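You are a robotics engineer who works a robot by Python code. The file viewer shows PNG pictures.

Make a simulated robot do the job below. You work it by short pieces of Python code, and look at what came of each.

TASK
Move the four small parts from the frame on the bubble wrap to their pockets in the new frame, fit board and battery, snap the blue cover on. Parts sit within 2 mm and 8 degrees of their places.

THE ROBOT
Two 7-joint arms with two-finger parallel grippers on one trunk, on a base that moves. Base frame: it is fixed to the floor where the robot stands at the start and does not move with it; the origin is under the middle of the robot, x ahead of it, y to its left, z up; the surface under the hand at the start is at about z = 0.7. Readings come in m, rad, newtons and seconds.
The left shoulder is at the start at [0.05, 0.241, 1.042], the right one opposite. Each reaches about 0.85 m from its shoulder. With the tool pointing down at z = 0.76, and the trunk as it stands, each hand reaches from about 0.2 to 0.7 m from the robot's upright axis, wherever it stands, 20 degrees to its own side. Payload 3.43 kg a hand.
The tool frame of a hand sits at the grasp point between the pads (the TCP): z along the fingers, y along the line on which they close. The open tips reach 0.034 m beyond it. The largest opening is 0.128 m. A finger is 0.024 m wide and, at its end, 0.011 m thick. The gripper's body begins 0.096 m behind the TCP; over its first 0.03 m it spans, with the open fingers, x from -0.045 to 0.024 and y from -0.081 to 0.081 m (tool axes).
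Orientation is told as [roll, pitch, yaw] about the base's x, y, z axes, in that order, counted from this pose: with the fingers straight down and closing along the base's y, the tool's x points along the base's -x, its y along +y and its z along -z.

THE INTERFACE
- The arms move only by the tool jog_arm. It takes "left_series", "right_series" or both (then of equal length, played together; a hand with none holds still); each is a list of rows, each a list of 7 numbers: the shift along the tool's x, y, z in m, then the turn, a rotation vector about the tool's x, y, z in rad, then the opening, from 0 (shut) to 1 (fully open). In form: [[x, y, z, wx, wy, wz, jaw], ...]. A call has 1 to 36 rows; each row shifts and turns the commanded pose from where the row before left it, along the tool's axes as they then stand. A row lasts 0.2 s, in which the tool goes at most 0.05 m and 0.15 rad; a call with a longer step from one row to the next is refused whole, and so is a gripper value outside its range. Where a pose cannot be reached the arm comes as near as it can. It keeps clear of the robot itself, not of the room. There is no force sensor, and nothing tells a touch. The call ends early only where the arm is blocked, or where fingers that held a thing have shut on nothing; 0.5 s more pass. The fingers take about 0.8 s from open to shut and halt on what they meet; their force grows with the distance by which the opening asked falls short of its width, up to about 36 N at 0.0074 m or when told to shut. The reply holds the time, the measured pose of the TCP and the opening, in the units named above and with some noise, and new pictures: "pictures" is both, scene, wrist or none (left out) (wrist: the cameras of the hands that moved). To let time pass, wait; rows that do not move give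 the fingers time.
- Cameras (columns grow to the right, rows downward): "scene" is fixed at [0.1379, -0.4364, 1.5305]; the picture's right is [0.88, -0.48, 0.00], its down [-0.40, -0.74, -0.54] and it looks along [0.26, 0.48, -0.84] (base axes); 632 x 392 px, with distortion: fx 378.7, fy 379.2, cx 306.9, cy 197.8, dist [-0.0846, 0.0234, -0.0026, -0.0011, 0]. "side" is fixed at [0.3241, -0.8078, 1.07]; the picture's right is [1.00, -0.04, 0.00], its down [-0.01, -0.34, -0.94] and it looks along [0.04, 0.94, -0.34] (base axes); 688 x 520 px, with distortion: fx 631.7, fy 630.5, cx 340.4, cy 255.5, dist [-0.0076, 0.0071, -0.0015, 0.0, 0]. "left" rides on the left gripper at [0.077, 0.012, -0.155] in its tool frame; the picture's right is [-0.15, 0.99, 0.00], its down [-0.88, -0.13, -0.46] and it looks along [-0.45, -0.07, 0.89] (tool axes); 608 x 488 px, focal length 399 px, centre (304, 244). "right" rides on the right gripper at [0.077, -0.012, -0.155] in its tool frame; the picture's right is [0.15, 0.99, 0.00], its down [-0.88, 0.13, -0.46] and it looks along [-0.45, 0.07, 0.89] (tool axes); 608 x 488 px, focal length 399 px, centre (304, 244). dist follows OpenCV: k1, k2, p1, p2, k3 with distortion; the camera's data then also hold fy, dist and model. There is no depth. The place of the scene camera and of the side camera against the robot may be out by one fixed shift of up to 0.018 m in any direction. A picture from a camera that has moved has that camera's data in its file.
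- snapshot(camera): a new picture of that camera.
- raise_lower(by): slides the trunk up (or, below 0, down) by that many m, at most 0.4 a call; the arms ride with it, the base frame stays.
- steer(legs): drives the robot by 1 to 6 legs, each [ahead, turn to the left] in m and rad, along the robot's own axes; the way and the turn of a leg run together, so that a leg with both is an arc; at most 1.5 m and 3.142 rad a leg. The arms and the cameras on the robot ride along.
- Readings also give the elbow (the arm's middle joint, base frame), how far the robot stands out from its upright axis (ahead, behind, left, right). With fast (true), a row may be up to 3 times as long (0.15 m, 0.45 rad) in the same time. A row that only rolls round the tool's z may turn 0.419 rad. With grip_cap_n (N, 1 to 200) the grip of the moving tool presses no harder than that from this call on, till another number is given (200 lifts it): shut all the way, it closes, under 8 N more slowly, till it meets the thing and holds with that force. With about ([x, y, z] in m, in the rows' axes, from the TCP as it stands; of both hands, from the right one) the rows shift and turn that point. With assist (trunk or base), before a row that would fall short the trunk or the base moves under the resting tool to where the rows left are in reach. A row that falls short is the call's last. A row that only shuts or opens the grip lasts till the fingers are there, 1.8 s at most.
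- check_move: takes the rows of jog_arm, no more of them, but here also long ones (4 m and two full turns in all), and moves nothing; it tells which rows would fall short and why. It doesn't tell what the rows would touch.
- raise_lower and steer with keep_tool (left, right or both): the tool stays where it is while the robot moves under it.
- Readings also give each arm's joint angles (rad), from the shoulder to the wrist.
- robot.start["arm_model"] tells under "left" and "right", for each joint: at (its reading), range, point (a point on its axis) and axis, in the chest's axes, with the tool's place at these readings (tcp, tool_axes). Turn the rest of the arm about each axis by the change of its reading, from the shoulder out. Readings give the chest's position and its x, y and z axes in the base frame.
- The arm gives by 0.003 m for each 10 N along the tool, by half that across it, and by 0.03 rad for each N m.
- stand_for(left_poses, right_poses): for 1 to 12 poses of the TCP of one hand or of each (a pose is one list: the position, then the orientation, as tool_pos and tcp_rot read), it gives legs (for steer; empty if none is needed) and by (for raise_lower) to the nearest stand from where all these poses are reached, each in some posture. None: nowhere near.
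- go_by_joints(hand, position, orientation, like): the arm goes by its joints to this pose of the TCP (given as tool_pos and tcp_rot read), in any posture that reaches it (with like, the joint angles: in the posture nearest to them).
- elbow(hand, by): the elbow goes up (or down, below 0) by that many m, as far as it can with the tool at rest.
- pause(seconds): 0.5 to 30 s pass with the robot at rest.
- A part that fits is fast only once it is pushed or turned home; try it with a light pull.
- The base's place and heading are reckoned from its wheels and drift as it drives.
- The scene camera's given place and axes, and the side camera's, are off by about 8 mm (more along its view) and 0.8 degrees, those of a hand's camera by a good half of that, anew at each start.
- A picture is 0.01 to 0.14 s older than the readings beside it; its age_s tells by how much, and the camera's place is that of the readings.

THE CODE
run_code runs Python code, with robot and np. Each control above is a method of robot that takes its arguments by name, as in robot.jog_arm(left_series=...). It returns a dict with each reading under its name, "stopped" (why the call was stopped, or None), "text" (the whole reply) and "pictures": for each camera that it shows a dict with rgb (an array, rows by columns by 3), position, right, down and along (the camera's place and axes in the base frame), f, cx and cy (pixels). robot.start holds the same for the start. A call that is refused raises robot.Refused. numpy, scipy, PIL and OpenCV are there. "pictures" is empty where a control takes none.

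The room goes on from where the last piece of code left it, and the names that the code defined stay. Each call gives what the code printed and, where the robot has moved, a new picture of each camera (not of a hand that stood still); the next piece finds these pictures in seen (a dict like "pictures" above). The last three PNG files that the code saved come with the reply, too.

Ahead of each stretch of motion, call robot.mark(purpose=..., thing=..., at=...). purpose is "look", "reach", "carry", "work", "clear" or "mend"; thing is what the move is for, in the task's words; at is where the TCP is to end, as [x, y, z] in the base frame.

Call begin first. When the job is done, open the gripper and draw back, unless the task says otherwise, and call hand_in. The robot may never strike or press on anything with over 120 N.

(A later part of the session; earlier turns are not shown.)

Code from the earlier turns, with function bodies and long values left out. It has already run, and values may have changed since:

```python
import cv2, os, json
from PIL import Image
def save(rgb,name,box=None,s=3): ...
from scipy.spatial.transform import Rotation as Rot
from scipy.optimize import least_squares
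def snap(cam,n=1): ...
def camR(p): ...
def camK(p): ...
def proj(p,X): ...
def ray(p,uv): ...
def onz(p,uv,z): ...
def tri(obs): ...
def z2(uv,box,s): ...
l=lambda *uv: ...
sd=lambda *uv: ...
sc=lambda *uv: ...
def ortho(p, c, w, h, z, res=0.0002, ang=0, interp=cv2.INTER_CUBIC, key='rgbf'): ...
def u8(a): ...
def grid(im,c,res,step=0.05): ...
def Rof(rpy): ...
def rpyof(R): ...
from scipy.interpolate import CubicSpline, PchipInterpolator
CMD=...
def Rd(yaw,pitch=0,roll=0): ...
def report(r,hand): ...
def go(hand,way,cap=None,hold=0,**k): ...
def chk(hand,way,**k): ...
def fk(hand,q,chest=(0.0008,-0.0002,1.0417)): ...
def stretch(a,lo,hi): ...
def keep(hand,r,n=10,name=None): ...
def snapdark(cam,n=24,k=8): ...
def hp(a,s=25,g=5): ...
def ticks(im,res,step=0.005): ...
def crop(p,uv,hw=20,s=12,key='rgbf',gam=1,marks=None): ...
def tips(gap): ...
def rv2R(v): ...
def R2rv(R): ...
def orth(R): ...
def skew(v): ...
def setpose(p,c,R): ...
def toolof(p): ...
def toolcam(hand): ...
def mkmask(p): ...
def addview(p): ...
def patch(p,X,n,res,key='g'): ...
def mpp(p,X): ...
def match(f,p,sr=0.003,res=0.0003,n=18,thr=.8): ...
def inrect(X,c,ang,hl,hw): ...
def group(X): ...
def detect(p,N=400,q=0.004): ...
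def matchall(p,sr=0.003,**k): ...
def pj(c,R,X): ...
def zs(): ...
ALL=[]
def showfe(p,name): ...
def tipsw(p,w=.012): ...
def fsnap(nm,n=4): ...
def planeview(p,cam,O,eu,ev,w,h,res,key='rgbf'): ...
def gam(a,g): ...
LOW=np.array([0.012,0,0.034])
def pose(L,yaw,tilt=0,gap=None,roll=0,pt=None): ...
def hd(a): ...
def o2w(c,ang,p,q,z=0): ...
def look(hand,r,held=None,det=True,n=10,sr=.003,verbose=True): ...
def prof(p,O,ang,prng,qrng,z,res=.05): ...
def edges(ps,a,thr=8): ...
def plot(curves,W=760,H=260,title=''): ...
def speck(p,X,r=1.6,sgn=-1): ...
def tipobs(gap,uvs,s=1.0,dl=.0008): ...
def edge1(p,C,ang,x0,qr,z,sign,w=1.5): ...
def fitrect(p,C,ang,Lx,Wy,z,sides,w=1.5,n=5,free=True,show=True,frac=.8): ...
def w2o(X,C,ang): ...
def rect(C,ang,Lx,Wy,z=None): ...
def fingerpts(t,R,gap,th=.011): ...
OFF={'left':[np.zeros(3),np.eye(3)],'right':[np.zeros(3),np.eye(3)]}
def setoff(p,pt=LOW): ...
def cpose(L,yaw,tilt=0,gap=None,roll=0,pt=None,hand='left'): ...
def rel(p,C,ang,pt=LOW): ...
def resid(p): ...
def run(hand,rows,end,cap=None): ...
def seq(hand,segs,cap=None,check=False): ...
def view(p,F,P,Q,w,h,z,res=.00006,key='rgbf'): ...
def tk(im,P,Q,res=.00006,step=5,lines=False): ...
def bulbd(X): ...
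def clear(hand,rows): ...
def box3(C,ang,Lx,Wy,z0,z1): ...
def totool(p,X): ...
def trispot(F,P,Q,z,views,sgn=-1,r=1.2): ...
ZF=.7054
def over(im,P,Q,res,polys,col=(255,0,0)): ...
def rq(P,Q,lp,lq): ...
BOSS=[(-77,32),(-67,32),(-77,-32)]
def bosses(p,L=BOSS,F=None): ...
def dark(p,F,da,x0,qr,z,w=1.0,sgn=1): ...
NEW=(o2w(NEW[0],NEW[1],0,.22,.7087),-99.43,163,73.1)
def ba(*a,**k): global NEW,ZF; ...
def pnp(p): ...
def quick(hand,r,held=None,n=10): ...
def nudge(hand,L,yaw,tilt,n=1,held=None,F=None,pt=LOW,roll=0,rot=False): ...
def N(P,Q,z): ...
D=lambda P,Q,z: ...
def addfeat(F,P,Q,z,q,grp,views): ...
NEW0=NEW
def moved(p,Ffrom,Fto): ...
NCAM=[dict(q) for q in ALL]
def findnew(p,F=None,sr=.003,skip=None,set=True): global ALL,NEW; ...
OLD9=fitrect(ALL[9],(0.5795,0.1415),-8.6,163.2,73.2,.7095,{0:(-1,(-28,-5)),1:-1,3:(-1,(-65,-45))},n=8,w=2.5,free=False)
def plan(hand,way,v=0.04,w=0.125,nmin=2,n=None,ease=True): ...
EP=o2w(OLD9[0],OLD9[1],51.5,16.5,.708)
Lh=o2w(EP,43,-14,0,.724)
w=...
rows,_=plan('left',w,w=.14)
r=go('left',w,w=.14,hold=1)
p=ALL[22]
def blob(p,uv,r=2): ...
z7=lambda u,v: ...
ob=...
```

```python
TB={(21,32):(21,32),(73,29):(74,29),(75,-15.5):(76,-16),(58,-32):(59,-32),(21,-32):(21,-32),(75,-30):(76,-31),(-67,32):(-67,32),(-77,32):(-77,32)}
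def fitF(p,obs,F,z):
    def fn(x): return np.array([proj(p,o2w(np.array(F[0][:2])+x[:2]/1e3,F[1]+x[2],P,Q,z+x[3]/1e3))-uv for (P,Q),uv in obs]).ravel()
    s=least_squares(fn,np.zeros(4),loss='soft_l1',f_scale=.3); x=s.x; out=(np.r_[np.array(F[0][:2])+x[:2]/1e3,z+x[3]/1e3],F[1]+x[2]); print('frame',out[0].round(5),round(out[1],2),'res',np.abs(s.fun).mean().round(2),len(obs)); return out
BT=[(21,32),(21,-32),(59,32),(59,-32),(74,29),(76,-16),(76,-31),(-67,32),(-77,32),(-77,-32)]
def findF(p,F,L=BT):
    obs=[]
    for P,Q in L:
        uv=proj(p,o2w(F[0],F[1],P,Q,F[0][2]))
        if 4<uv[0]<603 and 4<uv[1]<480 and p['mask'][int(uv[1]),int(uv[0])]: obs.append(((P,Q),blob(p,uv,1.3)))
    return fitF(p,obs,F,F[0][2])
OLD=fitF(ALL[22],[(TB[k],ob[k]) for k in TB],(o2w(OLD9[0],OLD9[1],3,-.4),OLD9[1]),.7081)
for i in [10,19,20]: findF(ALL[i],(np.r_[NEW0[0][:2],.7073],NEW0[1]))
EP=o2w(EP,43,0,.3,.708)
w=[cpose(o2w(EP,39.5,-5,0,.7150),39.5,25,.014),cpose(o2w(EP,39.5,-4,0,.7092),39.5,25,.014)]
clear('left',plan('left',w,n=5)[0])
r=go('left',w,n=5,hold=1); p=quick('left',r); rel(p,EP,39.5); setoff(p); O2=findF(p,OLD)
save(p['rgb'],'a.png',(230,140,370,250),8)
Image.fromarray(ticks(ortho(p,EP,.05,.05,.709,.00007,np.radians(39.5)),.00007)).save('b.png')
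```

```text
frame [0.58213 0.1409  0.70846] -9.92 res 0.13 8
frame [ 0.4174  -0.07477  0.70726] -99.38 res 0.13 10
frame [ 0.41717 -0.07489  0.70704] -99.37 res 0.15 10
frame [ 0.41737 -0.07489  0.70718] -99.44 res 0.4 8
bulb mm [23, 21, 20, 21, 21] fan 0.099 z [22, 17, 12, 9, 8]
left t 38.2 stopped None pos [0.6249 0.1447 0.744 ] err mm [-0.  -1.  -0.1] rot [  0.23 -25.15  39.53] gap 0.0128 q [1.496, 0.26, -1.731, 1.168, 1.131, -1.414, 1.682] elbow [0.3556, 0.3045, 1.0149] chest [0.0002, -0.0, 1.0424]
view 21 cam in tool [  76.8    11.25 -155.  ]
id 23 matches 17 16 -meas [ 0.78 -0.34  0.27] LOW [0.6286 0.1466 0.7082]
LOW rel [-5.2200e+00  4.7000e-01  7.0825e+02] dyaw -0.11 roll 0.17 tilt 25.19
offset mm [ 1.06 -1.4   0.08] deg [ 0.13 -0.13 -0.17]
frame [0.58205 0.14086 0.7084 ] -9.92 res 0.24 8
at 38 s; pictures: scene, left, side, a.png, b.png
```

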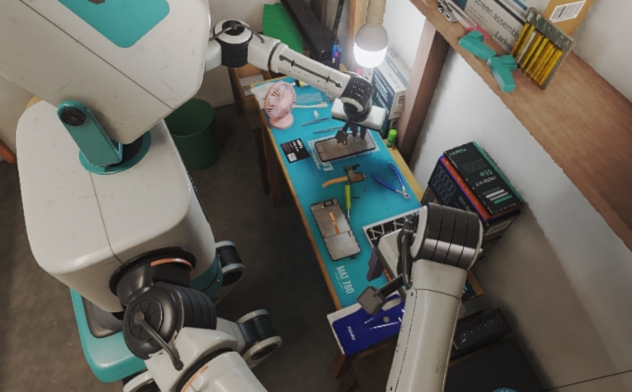

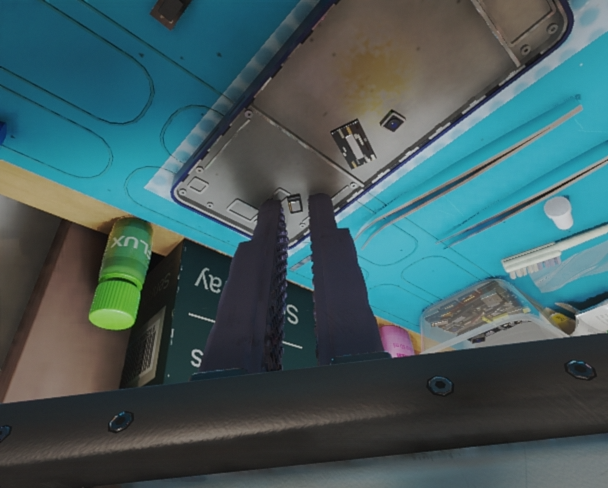

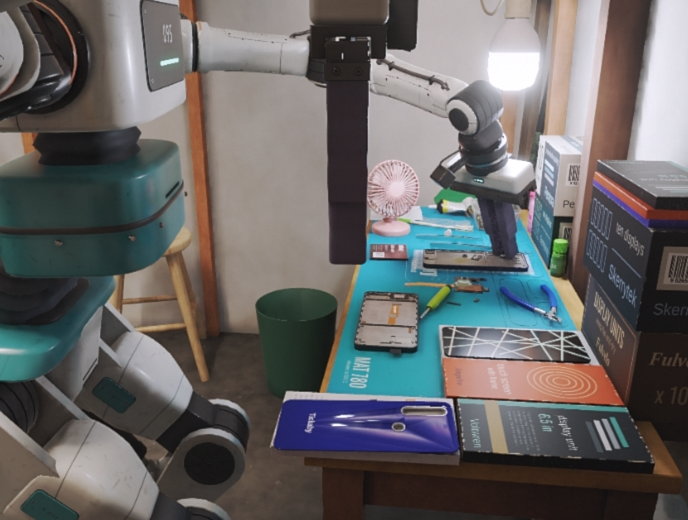

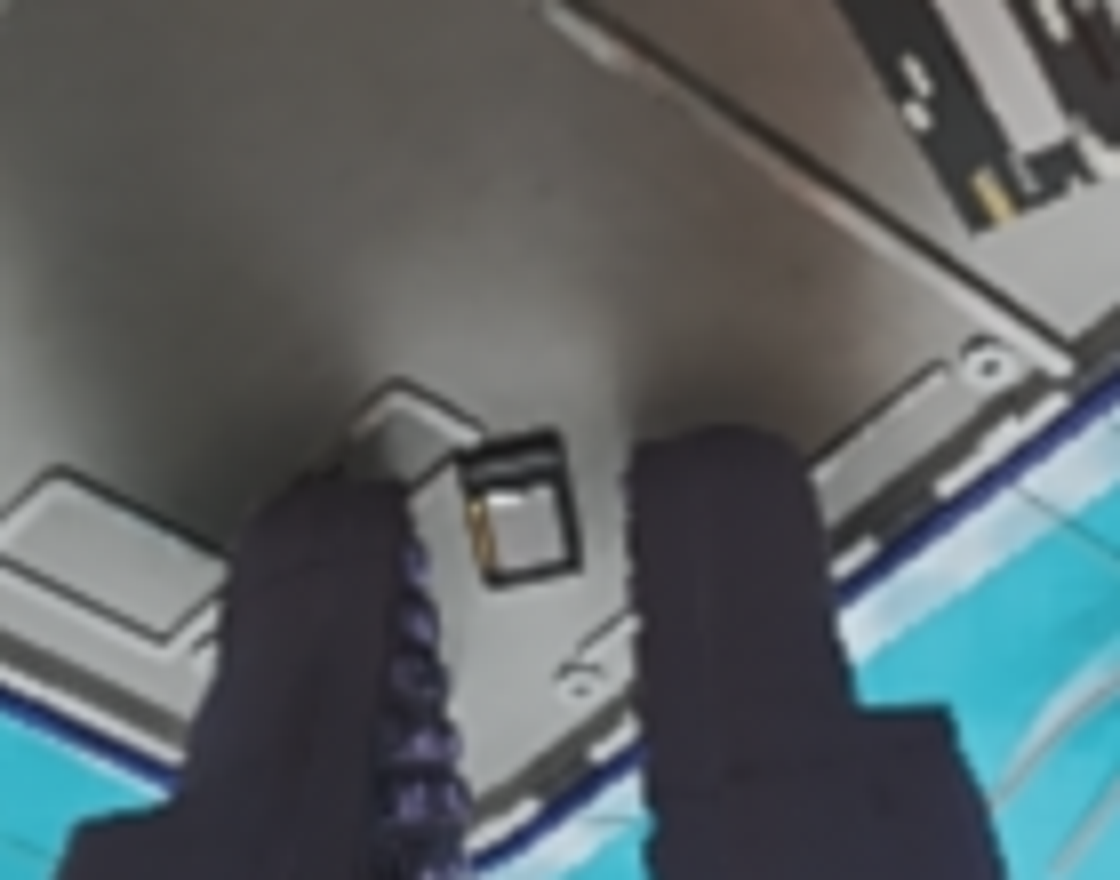

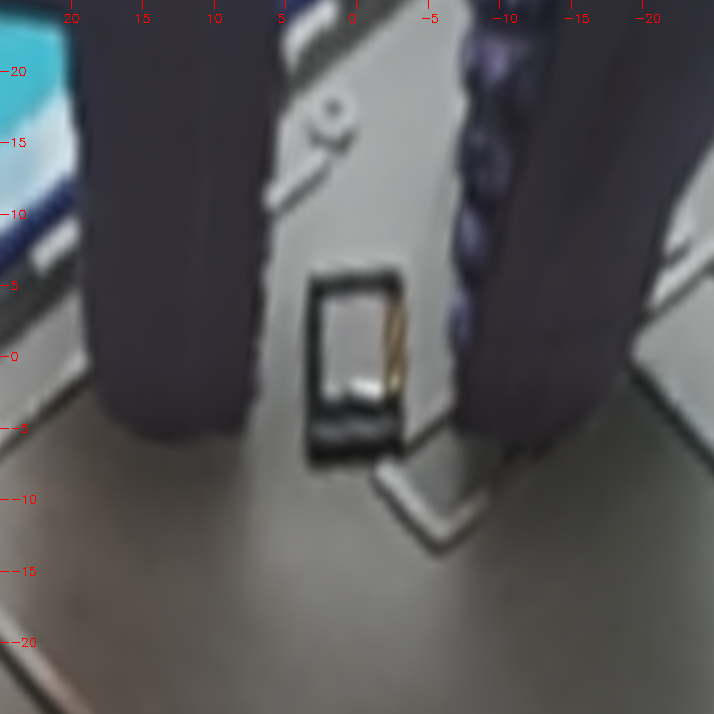

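```python
r=seq('left',[0],cap=3); p=quick('left',r); rel(p,EP,39.5); setoff(p); O2=findF(p,OLD)
save(p['rgb'],'a.png',(230,140,370,250),8)
```

```text
left t 39.0 stopped None pos [0.6249 0.1446 0.7442] err mm [-0.  -1.1  0.1] rot [  0.23 -25.15  39.53] gap 0.0064 q [1.497, 0.26, -1.731, 1.169, 1.131, -1.415, 1.682] elbow [0.3549, 0.3047, 1.0154] chest [0.0003, -0.0, 1.0423]
view 22 cam in tool [  76.87   11.31 -155.03]
id 24 matches 16 16 -meas [ 0.64 -0.42  0.49] LOW [0.6284 0.1464 0.7087]
LOW rel [-5.5600e+00  4.5000e-01  7.0865e+02] dyaw -0.15 roll 0.20 tilt 25.09
offset mm [ 0.81 -1.63  0.49] deg [ 0.09 -0.04 -0.19]
frame [0.58205 0.14112 0.70883] -10.15 res 0.81 7
at 39 s; pictures: scene, left, side, a.png
```

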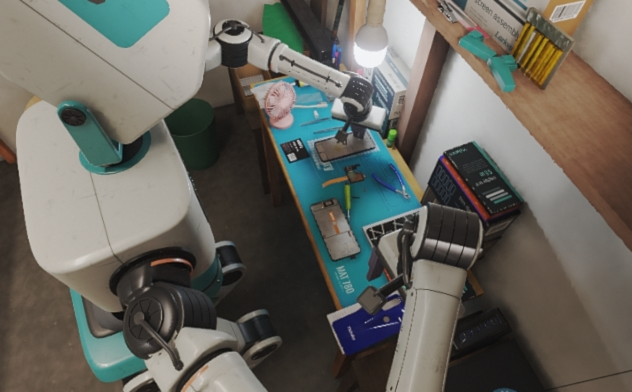

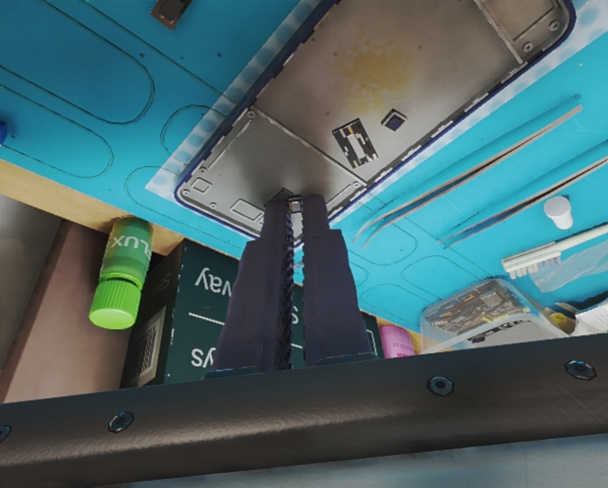

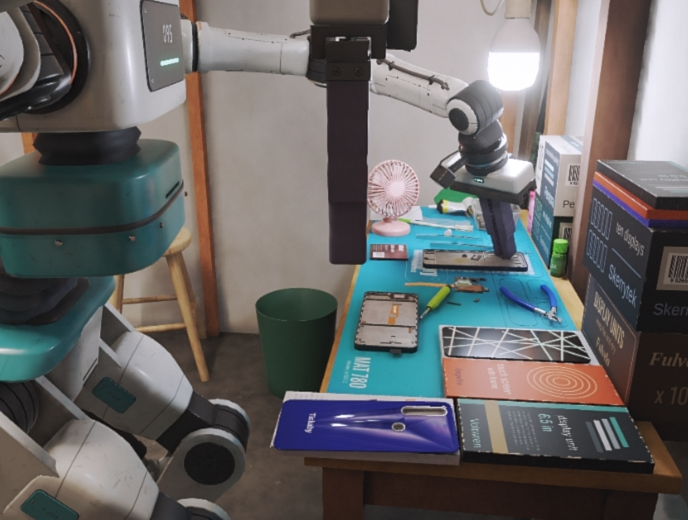

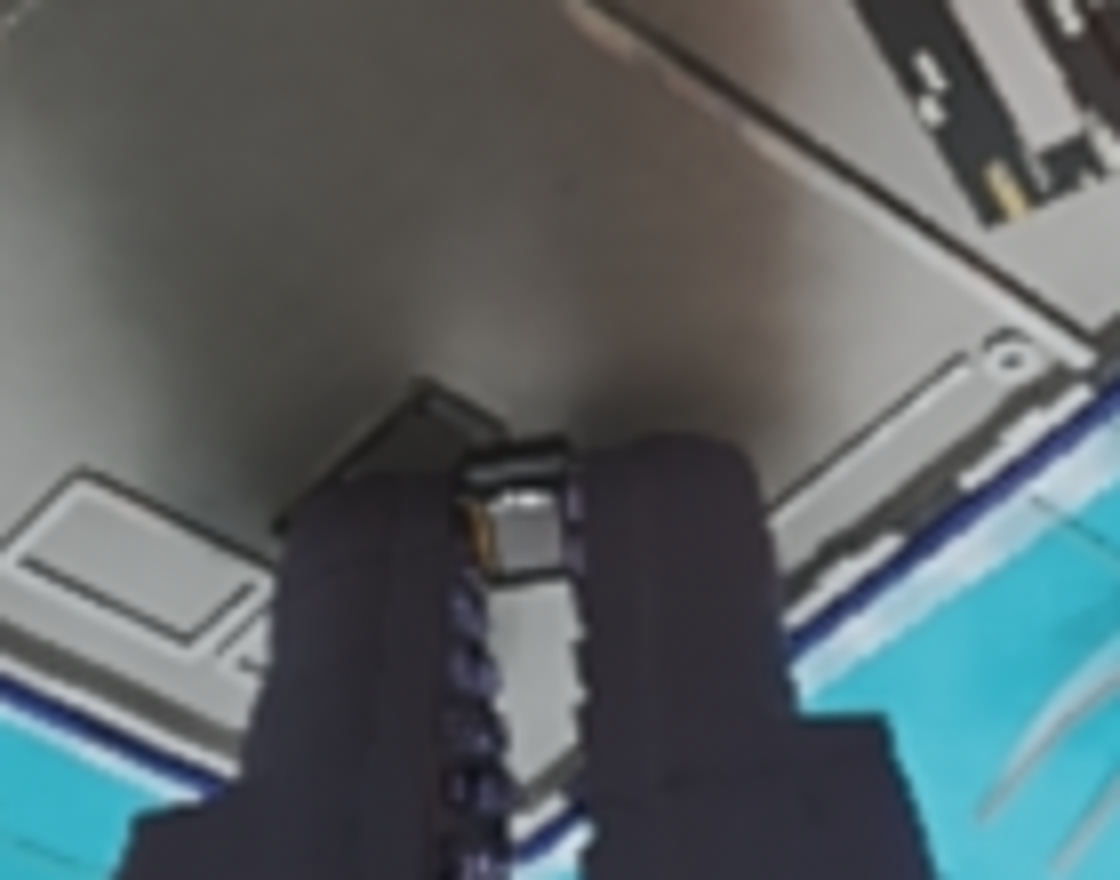

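```python
PG=ALL[-1]; t,R=toolof(PG); L0=t+R@LOW
HELD=totool(PG,box3(EP,39.5,17,9,.706,.7115))
OFF['left']=[np.array([.0008,-.0006,.0002]),np.eye(3)]
yw=NEW[1]+90; T=N(69,-.3-5.5,.7155)
w=[cpose(o2w(L0,39.5,-4,0,L0[2]+.010),39.5,25),cpose((.585,.105,.74),33,25),cpose((.48,-.03,.75),8,26),cpose(T+[.003,.008,.012],yw+1,28),cpose(T,yw,28)]
rows,_=plan('left',w,v=.035); clear('left',rows); t_=robot.check_move(left_series=rows)['text']; print(len(rows),t_)
if 'every row' in t_:
    robot.mark(purpose='carry',thing='small part (earpiece)',at=(w[-1][0]-[0,0,.005]).round(4).tolist())
    r=go('left',w,v=.035,hold=1); p=look('left',r,held=HELD); findnew(p); rel(p,*NEW[:2]); setoff(p); findF(p,(np.r_[NEW[0][:2],.7072],NEW[1]))
    Image.fromarray(np.hstack([crop(q,(294,200),24,14,gam=.7) for q in [ALL[23],PG,p]])).save('b.png')
    Image.fromarray(tk(view(p,NEW,62,0,84,50,.7060),62,0)).save('a.png'); showfe(p,'c.png')
```

```text
bulb mm [21, 25, 56, 86, 116, 134, 155, 177, 202, 234, 264, 286, 295, 298] fan 0.1 z [12, 21, 36, 42, 45, 47, 49, 50, 49, 45, 37, 29, 21, 15]
14 every row is in reach
left t 42.2 stopped None pos [ 0.3956 -0.1433  0.7505] err mm [ 1.5 -2.5 -0.5] rot [ -0.34 -27.73  -8.94] gap 0.0064 q [1.52, -0.194, -1.792, 1.649, 1.016, -1.442, 1.78] elbow [0.3507, 0.163, 1.0205] chest [-0.0005, -0.0003, 1.0411]
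view 23 cam in tool [  77.86   11.23 -154.77]
ZM 0.70239 feat 384 obs 2278 med px 0.086 p90 0.36
left mount mm [ 3.18  1.08 -1.48] mrad [-12.6   3.9  -3. ] sd [0.2  0.19 0.27 0.62 0.82 0.79]
right mount mm [-1.51 -5.34 -7.89] mrad [-10.5   4.4   2.3] sd [0.48 0.43 0.51 1.35 1.52 1.21]
id 25 matches 60 59 tool [ 0.3957 -0.1431  0.7502] -cmd [ 1.6  -2.29 -0.77] -meas [0.36 0.27 0.11] rpy [ -0.31 -27.79  -9.03] LOW [ 0.4008 -0.1441  0.7145]
frame n 14 mad 0.37 shift [-0.14 -0.15] dang -0.39
LOW rel [ 70.91  -4.16 714.51] dyaw 90.52 roll -0.31 tilt 27.79
offset mm [ 1.45 -2.44 -0.79] deg [-0.23  0.25 -0.01]
frame [ 0.41668 -0.07485  0.70703] -99.11 res 0.43 8
at 42 s; pictures: scene, left, side, a.png, c.png
```

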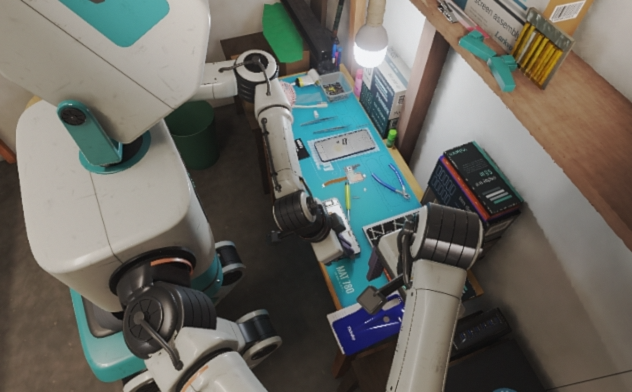

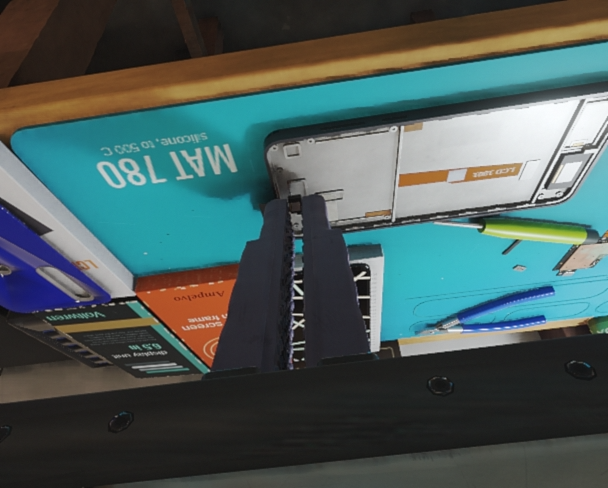

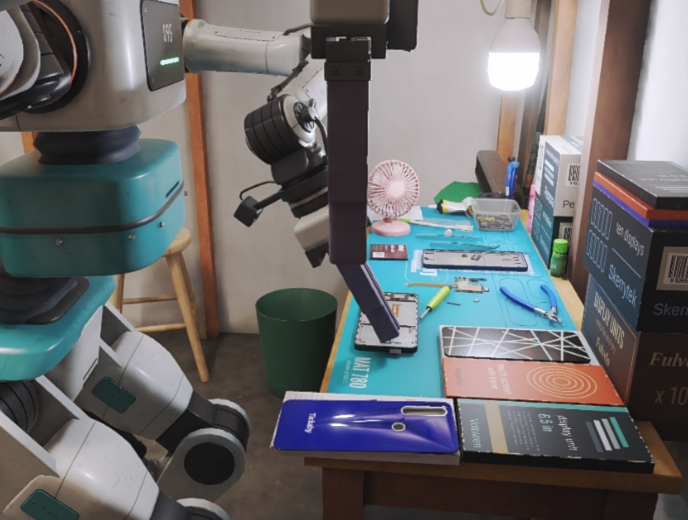

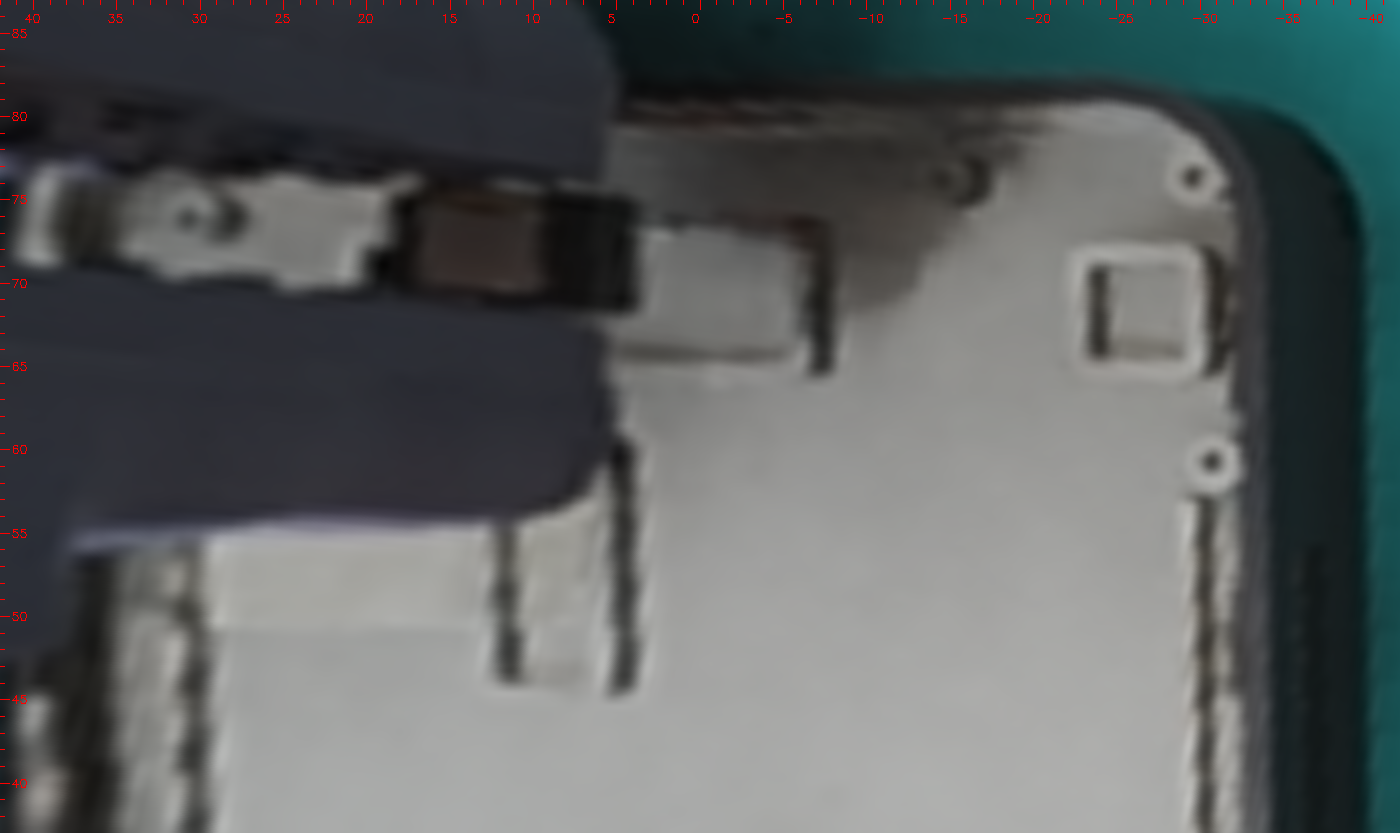

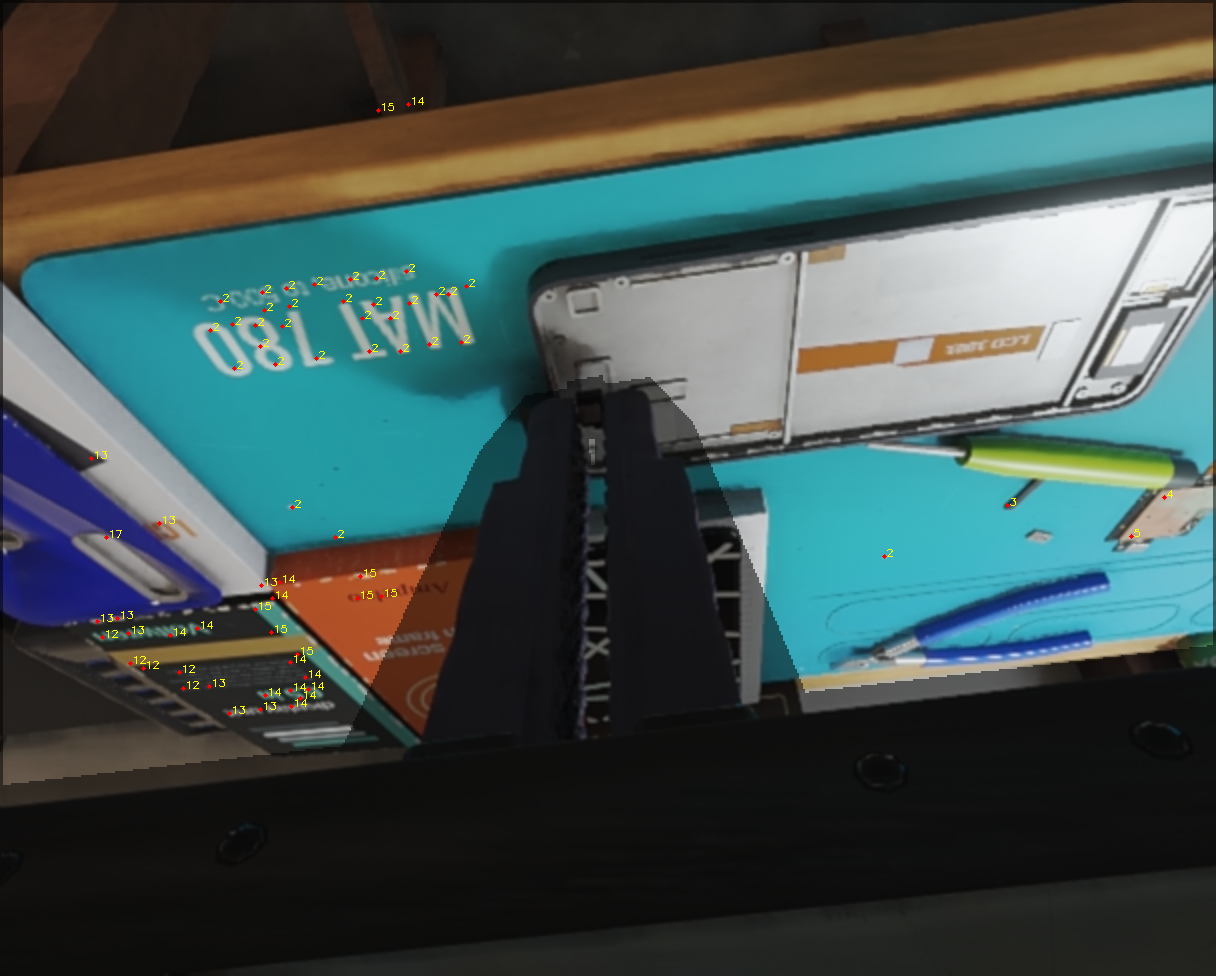

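```python
NEW=(o2w(NEW[0],NEW[1],.14,.15,NEW[0][2]),NEW[1]+.39)+tuple(NEW[2:]); findnew(ALL[21]); p=ALL[25]; print(NEW,ZF)
print('from -Q:',[dark(p,NEW,90,x,qr,.7059,1.3) for x,qr in [(-8,(-71,-66)),(4,(-57,-48)),(11,(-55,-48)),(-24.5,(-70,-66.5)),(-31,(-54,-26)),(30,(-48,-36))]])
q=ALL[21]; print('from +Q:',[dark(q,NEW,90,x,qr,.7059,1.3) for x,qr in [(7.6,(-71,-66)),(-7.4,(-71,-67)),(11.6,(-57,-48)),(4.6,(-57,-48)),(-23.6,(-70,-66.5)),(30.3,(-48,-36)),(19.6,(-70,-64)),(9.9,(-70,-65))]])
print('P',dark(p,NEW,0,65.6,(-5,2),.7059,1),dark(q,NEW,0,64,(-5,5),.7059,1),dark(q,NEW,0,73,(-5,5),.7059,1))
print('P ends of near wall face',edges(*prof(p,NEW[0],NEW[1],(60,78),(-8.3,-7.7),.7059)[:2]),'small',edges(*prof(p,NEW[0],NEW[1],(60,75),(-24.8,-24.2),.7059)[:2]))
print('inside',edges(*prof(p,NEW[0],NEW[1],(60,85),(-2,2),.7059)[:2]))
rel(p,*NEW[:2])
Image.fromarray(np.hstack([crop(q,(294,200),18,14,gam=g) for q,g in [(ALL[23],.7),(PG,.6),(p,.45)]])).save('b.png')
for q,dt in [(ALL[23],0),(ALL[24],0),(ALL[25],0)]:
    t,R=toolof(q); L=t+R@LOW; yaw=np.degrees(rpyof(R)[2])
    c=prof(q,L,yaw,(-8,16),(-1.2,1.2),L[2]+.001); print(q['id'],round(c[2],2),edges(c[0],c[1],3))
    print('   lat',edges(*prof(q,L,yaw+90,(-6,6),(.7,1.5),L[2]+.001)[:2],8))
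S5=fsnap('side',10); t,R=toolof(p); uv=proj(S5,tipsw(p))
Image.fromarray(crop(S5,uv.mean(0),20,22,gam=.8,marks=uv[[1,3]])).save('c.png')
```

```text
frame n 40 mad 0.03 shift [ 0.03 -0.02] dang -0.00
(array([ 0.4167985 , -0.07508678,  0.70872528]), np.float64(-99.15935190900133), 163, 73.1) 0.7054252822840978
from -Q: [-7.75, 4.15, 11.25, -24.4, -30.65, 29.95]
from +Q: [7.5, -7.3, 11.6, 4.7, -23.75, 30.45, 19.7, 9.75]
P 65.5 64.05 73.1
P ends of near wall face [(64.35, -81), (65.95, -13), (66.45, -13), (67.95, -9), (73.65, 22)] small [(63.75, 8), (65.2, -93), (66.6, 10), (68.05, 12), (69.1, -8), (70.9, 91), (71.95, -53)]
inside [(65.0, -54), (65.95, 27), (73.1, -59), (79.3, -29), (80.65, -28), (82.1, 8)]
LOW rel [ 70.72  -4.77 714.51] dyaw 90.13 roll -0.31 tilt 27.79
23 1.03 [(-6.6, -4), (-5.85, -3), (-2.75, -73), (-0.75, 50), (0.4, -44), (2.3, 101), (3.35, -33), (7.55, 5), (9.2, -82), (10.8, 96), (12.55, -5)]
   lat [(-5.25, -42), (-3.7, -76), (-1.8, 9), (0.45, 11), (1.8, -13), (3.35, 85)]
24 1.03 [(-6.35, -3), (-5.45, -12), (-4.6, -23), (-2.3, -36), (-0.3, 44), (0.85, -40), (2.6, 111), (3.5, -72), (5.0, 7), (7.7, 7), (9.45, -71), (11.0, 99), (12.65, -5)]
   lat [(-3.7, -11), (3.45, 25)]
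25 1.13 [(-7.75, 9), (-6.8, 4), (-4.25, 12), (-2.5, -70), (0.1, -7), (3.15, 21), (9.9, -25), (11.5, 25), (12.45, 53), (13.3, 62), (14.2, -13)]
   lat [(-3.2, -58), (3.4, 82), (4.9, -22), (5.8, 20)]
at 42 s; pictures: b.png, c.png
```

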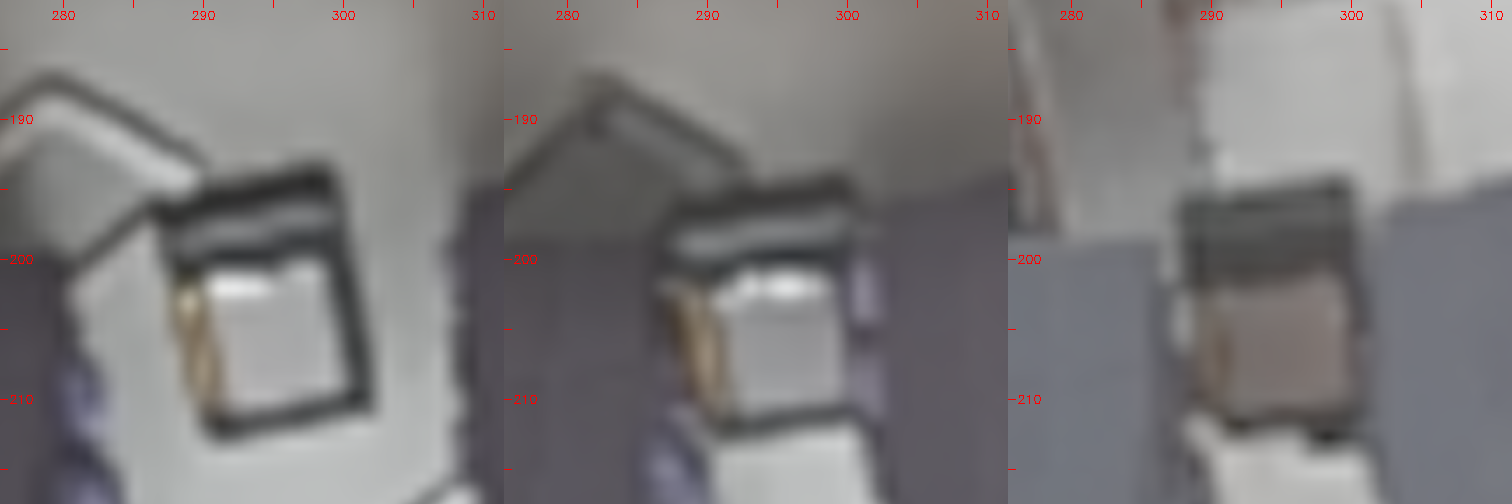

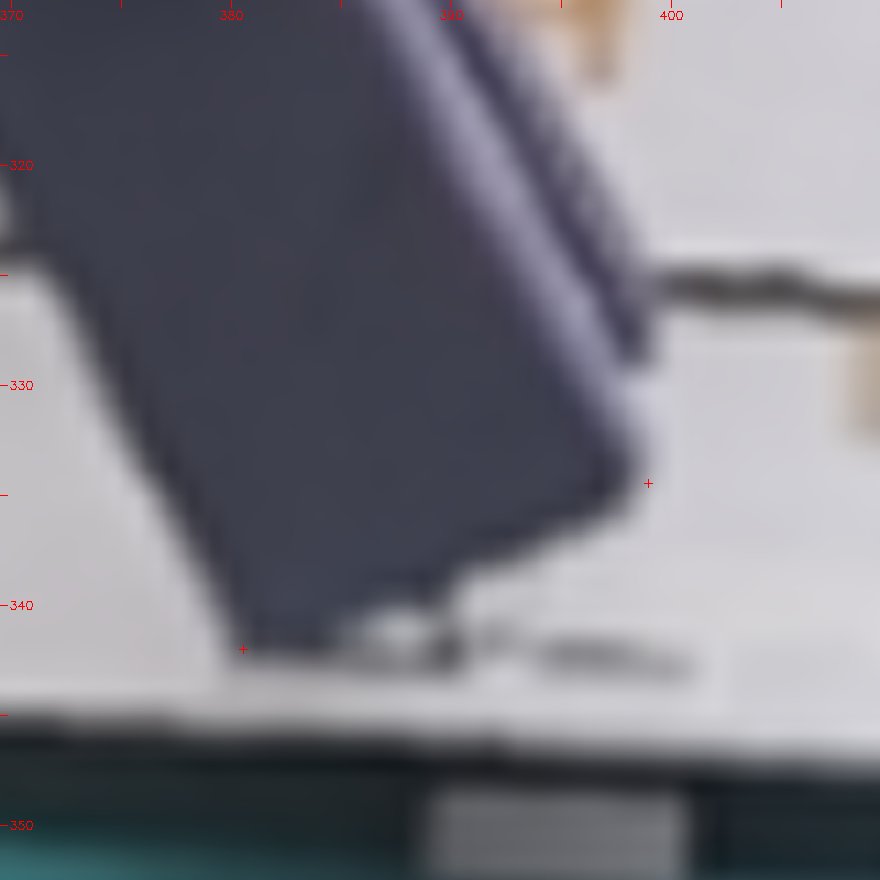

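```python
def jac(hand,q):
    t,R,pp,aa=fk(hand,q); L=t+R@LOW
    return np.array([np.r_[np.cross(a,L-p),a] for p,a in zip(pp,aa)]).T
LV=[q for q in ALL if q['hand']=='left' and 'cmd' in q]
prev=ALL[0]; prevc=[np.array([0.4107,0.3128,0.9762]),Rof([0,0,0])]
np.set_printoptions(suppress=True,linewidth=200)
for q in LV:
    t,R=toolof(q); c=q['cmd']; J=jac('left',q['q']); Ji=np.linalg.pinv(J)
    e=np.r_[(t+R@LOW)-(c[0]+c[1]@LOW),R2rv(R@c[1].T)]; d=np.r_[(c[0]+c[1]@LOW)-(prevc[0]+prevc[1]@LOW),R2rv(c[1]@prevc[1].T)]
    print(q['id'],'e',(e[:3]*1e3).round(1),'eq',(Ji@e*1e3).round(1),'dcmd',(Ji@d*1e3).round(0).astype(int),'dread',((np.array(q['q'])-prev['q'])*1e3).round().astype(int))
    prev=q;prevc=c
```

```text
3 e [ 1.   0.2 -1.5] eq [-3.   2.6 -0.6 -0.  -3.6  5.9  0.6] dcmd [-285 -597 -137 -477 -233  277 -142] dread [-124 -471 -382 -146 -178  477   -3]
4 e [ 0.9 -0.4 -0.8] eq [-1.2 -3.7 -0.3 -6.5  1.6  0.9 -3.3] dcmd [-161  127  -67   80 -425  401  -24] dread [-129  131  -42  137 -379  351  -56]
5 e [0.5 0.6 0.5] eq [-0.6  4.8  1.8 -0.9  4.   5.3 -6.2] dcmd [-35  31 -18  35 -80  49  44] dread [-37  41 -12  44 -78  50  40]
6 e [ 0.1  0.3 -0.1] eq [ 0.2  0.1  0.  -2.3  3.3  0.4 -5.5] dcmd [ -4 -11  -4  -7  -7  -2   6] dread [ -5 -15  -6  -9  -7  -8   7]
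7 e [-0.   0.   0.1] eq [ 0.2  1.1  0.5 -1.2  3.8  1.7 -6.4] dcmd [-4  1  1 -8 -1 10 -5] dread [-5  3  4 -7 -2 12 -7]
8 e [-0.7 -0.9  0.5] eq [-0.7  2.6  2.1  2.7  3.   2.5 -0.7] dcmd [  13 -116   16 -221  152  -92 -150] dread [  34 -110   -2 -202  178  -70 -143]
9 e [-0.9 -0.3  0.8] eq [ 1.2  0.1  1.2  0.9  4.2 -2.9 -0.1] dcmd [-1  0 -1 -1 -1  1  0] dread [ 0 -3  0 -4  0 -5  0]
10 e [-0.2 -1.  -1.1] eq [-2.4 -0.6  0.2 -0.8 -0.6  3.6  1. ] dcmd [  116  -802  -161  -328  -198  -470 -2399] dread [  -19  -541    77  -420   380  -431 -2848]
11 e [ 0.5 -0.1 -0.1] eq [-1.3  4.3  2.1  2.2  0.5  4.2  2.8] dcmd [-19  -1 -13   1 -14  18  -1] dread [-19   5  -7   5 -15  17   1]
12 e [1.  0.6 0.7] eq [ 1.3  2.8  1.   1.4 -0.6  0.9 -2.9] dcmd [-4 -3 -2 -2 -2  4  2] dread [-3 -7 -2 -5 -6 -2 -7]
13 e [1.5 1.2 1.4] eq [ 2.9  3.2  0.9  1.1 -0.6 -1.1 -5.1] dcmd [-1 -2 -1  0 -1  1  1] dread [ 1 -2 -2  0  0  0  0]
14 e [1.5 1.1 1.3] eq [ 3.2  2.   0.3  1.  -1.3 -1.2 -3.8] dcmd [0 0 0 0 0 0 0] dread [0 0 0 0 0 0 2]
15 e [1.4 0.5 0.4] eq [ 1.4  1.2 -0.   0.1 -2.1  1.  -4.7] dcmd [ 2  0  1  1  1 -2  1] dread [0 0 2 0 0 0 0]
16 e [ 0.3 -0.3  0.3] eq [ 0.4  2.1  1.   3.5 -1.1  2.4 -2.8] dcmd [0 1 0 2 0 0 1] dread [-1  2  0  7  0  2  4]
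17 e [0.8 0.1 0.2] eq [ 0.1  1.5  0.9 -0.3 -0.5  1.3 -5.2] dcmd [ 0  0  0 -4  0 -1 -4] dread [ 0  0  2 -7  0 -2 -6]
18 e [0.9 0.4 0.2] eq [ 0.3  2.8  0.8  1.6 -1.1  1.9 -5.2] dcmd [ 0 -1  0  0  0  0  1] dread [0 0 0 1 0 0 0]
19 e [0.9 0.4 0.2] eq [ 0.4  2.7  0.8  1.5 -1.1  1.8 -5.2] dcmd [0 0 0 0 0 0 0] dread [0 0 0 0 0 0 0]
20 e [ 0.4 -0.6  0. ] eq [ 0.5 -3.9 -0.9 -4.8 -0.9 -0.6 -0.6] dcmd [ -16 -182    3 -370   36  -90 -173] dread [ -20 -159   10 -317   42  -85 -139]
21 e [ 0.7 -1.1 -0.6] eq [-0.4 -4.  -1.  -4.4 -2.2  2.1 -0.3] dcmd [ 23  75  12 105  14 -15  33] dread [ 34  79  -5 113  34  -2  36]
22 e [ 2.  -0.9  0.9] eq [  0.7  -5.1   1.5 -11.    1.3   2.5  -7.4] dcmd [   81   750  -113   465  -147  1036 -2272] dread [  55  239 -101  152 -610  241 4013]
23 e [ 0.8 -1.3 -0.1] eq [-0.3 -5.8 -0.8 -6.2 -1.   0.4 -2.2] dcmd [-24  20 -17   0 -23  59 -53] dread [-29  19 -12   4 -31  52 -53]
24 e [ 0.6 -1.5  0.2] eq [ 0.2 -5.9 -0.4 -5.8 -0.3 -0.4 -2.4] dcmd [0 0 0 0 0 0 0] dread [ 1  0  0  1  0 -1  0]
25 e [ 1.4 -2.4 -0.8] eq [ -3.2  -2.3   1.7 -12.3   1.6   7.8  -7.7] dcmd [ -39 -764   -2 -198  -56   73 -267] dread [  23 -454  -61  480 -115  -27   98]
at 42 s; pictures: none, as the robot has not moved
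```

```python
MEAN=np.array([.0007,-.0004,.0001])
def relax(hand='left',k=.5):
    o=OFF[hand][0]; o=MEAN+(o-MEAN)*k; o[2]=MEAN[2]+.0001; OFF[hand][0]=o
def cpos(p,pt=LOW): t,R=toolof(p); return w2o(t+R@pt,*NEW[:2])
setoff(ALL[25]); relax(); yw=NEW[1]+90
r=go('left',[cpose(N(69.25,-5.0,.7107),yw,28)],n=3,hold=1); p=quick('left',r,held=HELD); rel(p,*NEW[:2]); setoff(p)
def chkE(p):
    print('walls',[dark(p,NEW,90,x,qr,.7059,1.3) for x,qr in [(-8,(-71,-66)),(4,(-54,-47)),(-24.5,(-70,-66.5)),(-31,(-54,-26))]],'small',edges(*prof(p,NEW[0],NEW[1],(60,75),(-24.8,-24.2),.7059)[:2],40))
    Image.fromarray(over(tk(gam(view(p,NEW,66,0,70,36,.7060),.7),66,0),66,0,.00006,[rq(69.15,-.1,8,13.9)])).save('a.png')
chkE(p)
```

```text
offset mm [ 1.45 -2.44 -0.79] deg [-0.23  0.25 -0.01]
left t 43.4 stopped None pos [ 0.396  -0.1419  0.7457] err mm [ 1.7 -1.4 -0.4] rot [  0.29 -27.96  -9.28] gap 0.0064 q [1.513, -0.195, -1.803, 1.646, 1.007, -1.443, 1.782] elbow [0.3512, 0.1606, 1.0188] chest [-0.0005, -0.0003, 1.0411]
view 24 cam in tool [  76.8    11.89 -155.85]
id 26 matches 80 75 -meas [-0.22  0.22 -0.24] LOW [ 0.4011 -0.1423  0.7101]
LOW rel [ 68.85  -4.82 710.13] dyaw 89.85 roll 0.23 tilt 27.97
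offset mm [ 1.32 -1.05 -0.37] deg [-0.03  0.25 -0.05]
walls [-7.85, 4.15, -24.4, -30.7] small [(65.0, -126), (70.75, 107), (72.1, -44)]
at 43 s; pictures: scene, left, side, a.png
```

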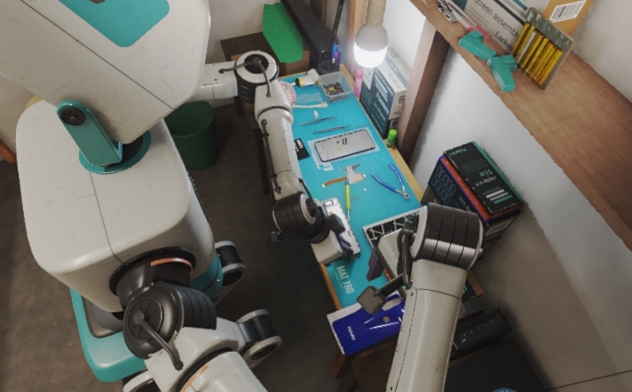

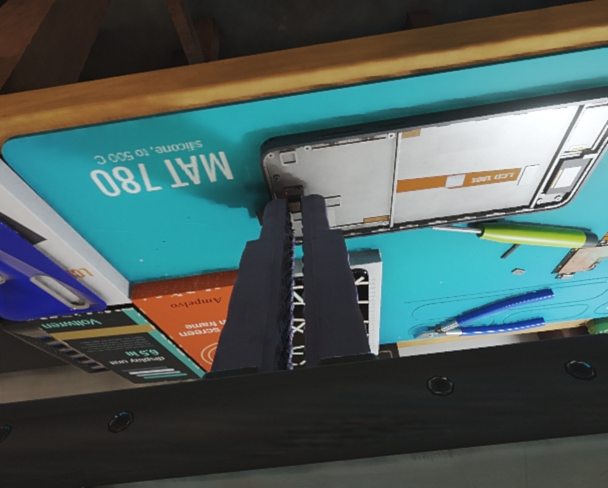

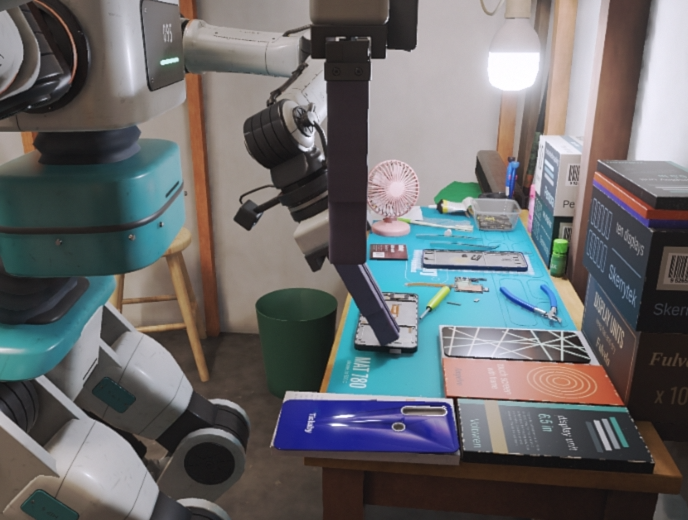

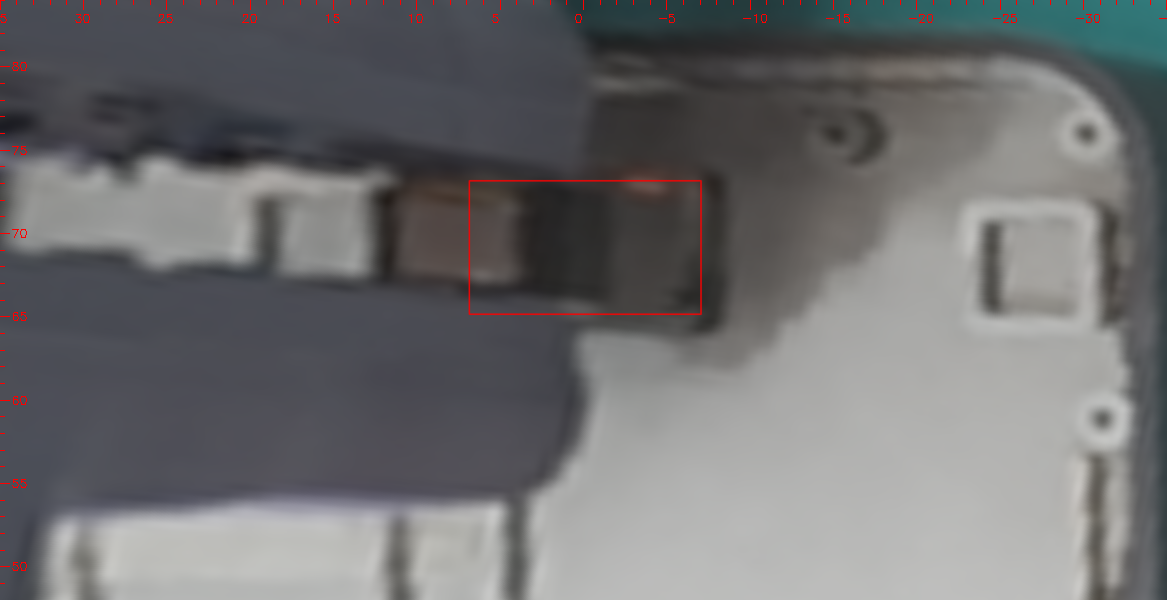

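```python
r=seq('left',[.014,.014]); p=quick('left',r,held=HELD); rel(p,*NEW[:2]); setoff(p); chkE(p)
c=prof(p,NEW[0],NEW[1]+90,(-12,12),(-70,-67.7),.7078); print(round(c[2],2),edges(c[0],c[1],6))
print(edges(*prof(p,NEW[0],NEW[1],(62,76),(-6.3,-5),.7078)[:2],10))
```

```text
left t 44.4 stopped None pos [ 0.3962 -0.1418  0.7461] err mm [ 1.9 -1.3 -0. ] rot [  0.17 -27.96  -9.28] gap 0.0142 q [1.513, -0.195, -1.803, 1.646, 1.009, -1.443, 1.78] elbow [0.3512, 0.1606, 1.0188] chest [-0.0005, -0.0003, 1.0411]
view 25 cam in tool [  76.75   11.5  -155.73]
id 27 matches 75 72 -meas [-0.18  0.31 -0.17] LOW [ 0.4014 -0.1422  0.7106]
LOW rel [ 68.76  -4.55 710.58] dyaw 89.87 roll 0.20 tilt 27.97
offset mm [ 1.59 -1.    0.08] deg [-0.05  0.26 -0.05]
walls [-7.9, 4.05, -24.35, -30.65] small [(65.35, -121), (71.1, 89), (72.45, -49)]
1.11 [(-10.45, -42), (-9.1, 51), (-7.75, -51), (-6.3, 8), (-3.15, 51), (-0.6, 6), (4.15, -70), (5.8, 49), (7.95, 49)]
[(64.1, 45), (65.55, -83), (72.8, 33)]
at 44 s; pictures: scene, left, side, a.png
```

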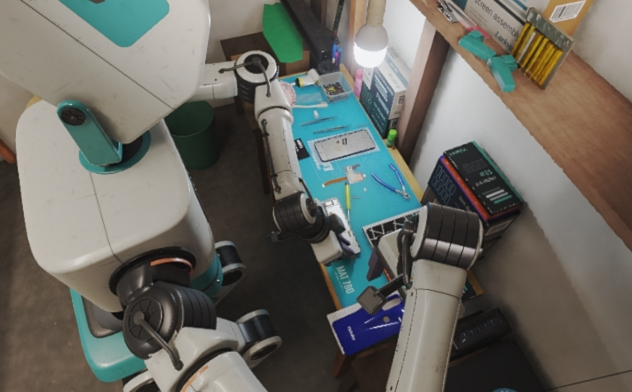

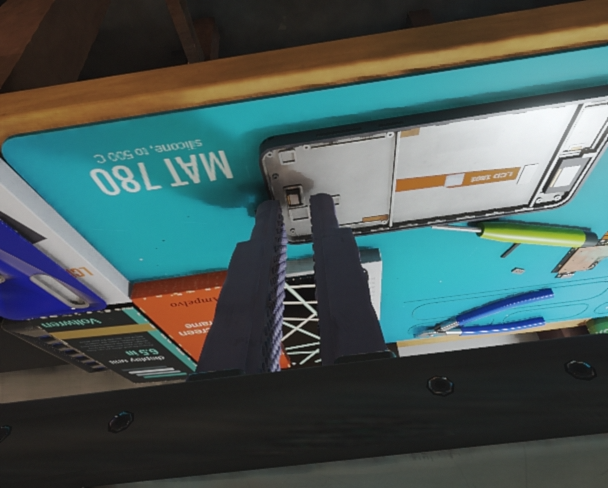

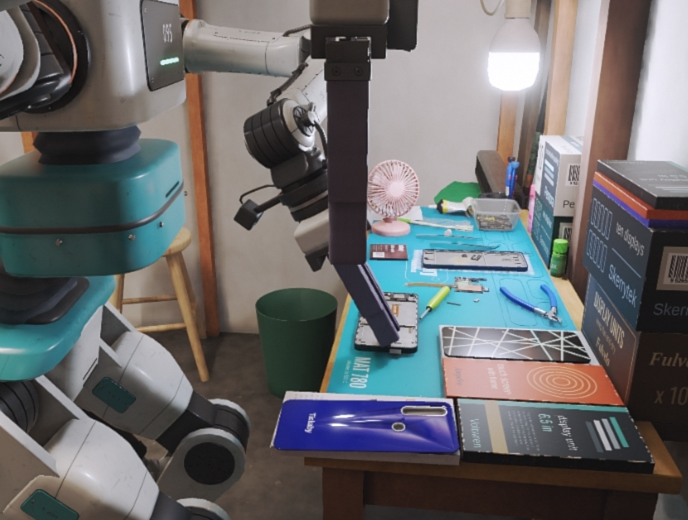

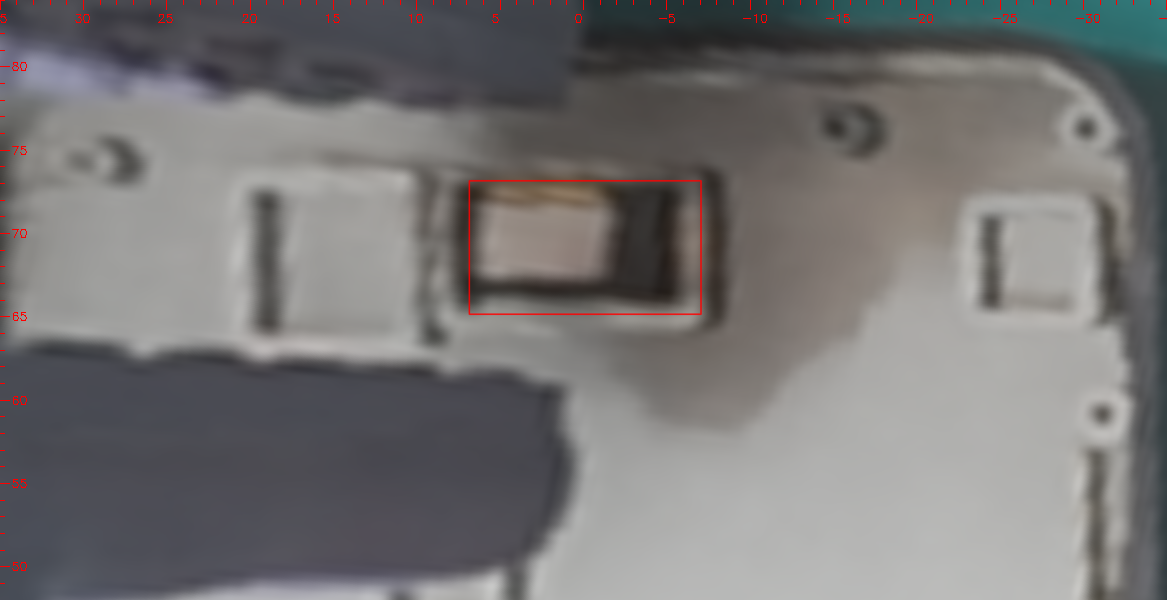

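```python
q=ALL[24]
OLD=findF(q,(o2w(O2[0],O2[1],-.8,1.0,.7085),-9.6)); OLD=findF(q,OLD)
O22=findF(ALL[22],(np.array([.5821,.1409,.7084]),-9.92)); O23=findF(ALL[23],O22)
Image.fromarray(np.hstack([tk(gam(view(q,F,-2,14,50,60,F[0][2]-.0005,.000065),g),-2,14,.000065) for q,F,g in [(ALL[22],O22,.9),(ALL[24],OLD,.7)]])).save('a.png')
Image.fromarray(np.hstack([crop(ALL[23],(372,135),45,9,gam=.7),crop(ALL[9],(360,237),30,9*45//30,gam=1)[:810].__array__() if False else cv2.resize(crop(ALL[9],(360,237),30,13),(810,810))])).save('b.png')
```

```text
frame [0.58136 0.14225 0.70853] -9.98 res 0.41 7
frame [0.58159 0.14231 0.70826] -9.98 res 0.5 7
frame [0.58193 0.14103 0.70822] -9.95 res 0.12 9
frame [0.58184 0.14097 0.70819] -9.9 res 0.22 8
at 44 s; pictures: a.png, b.png
```

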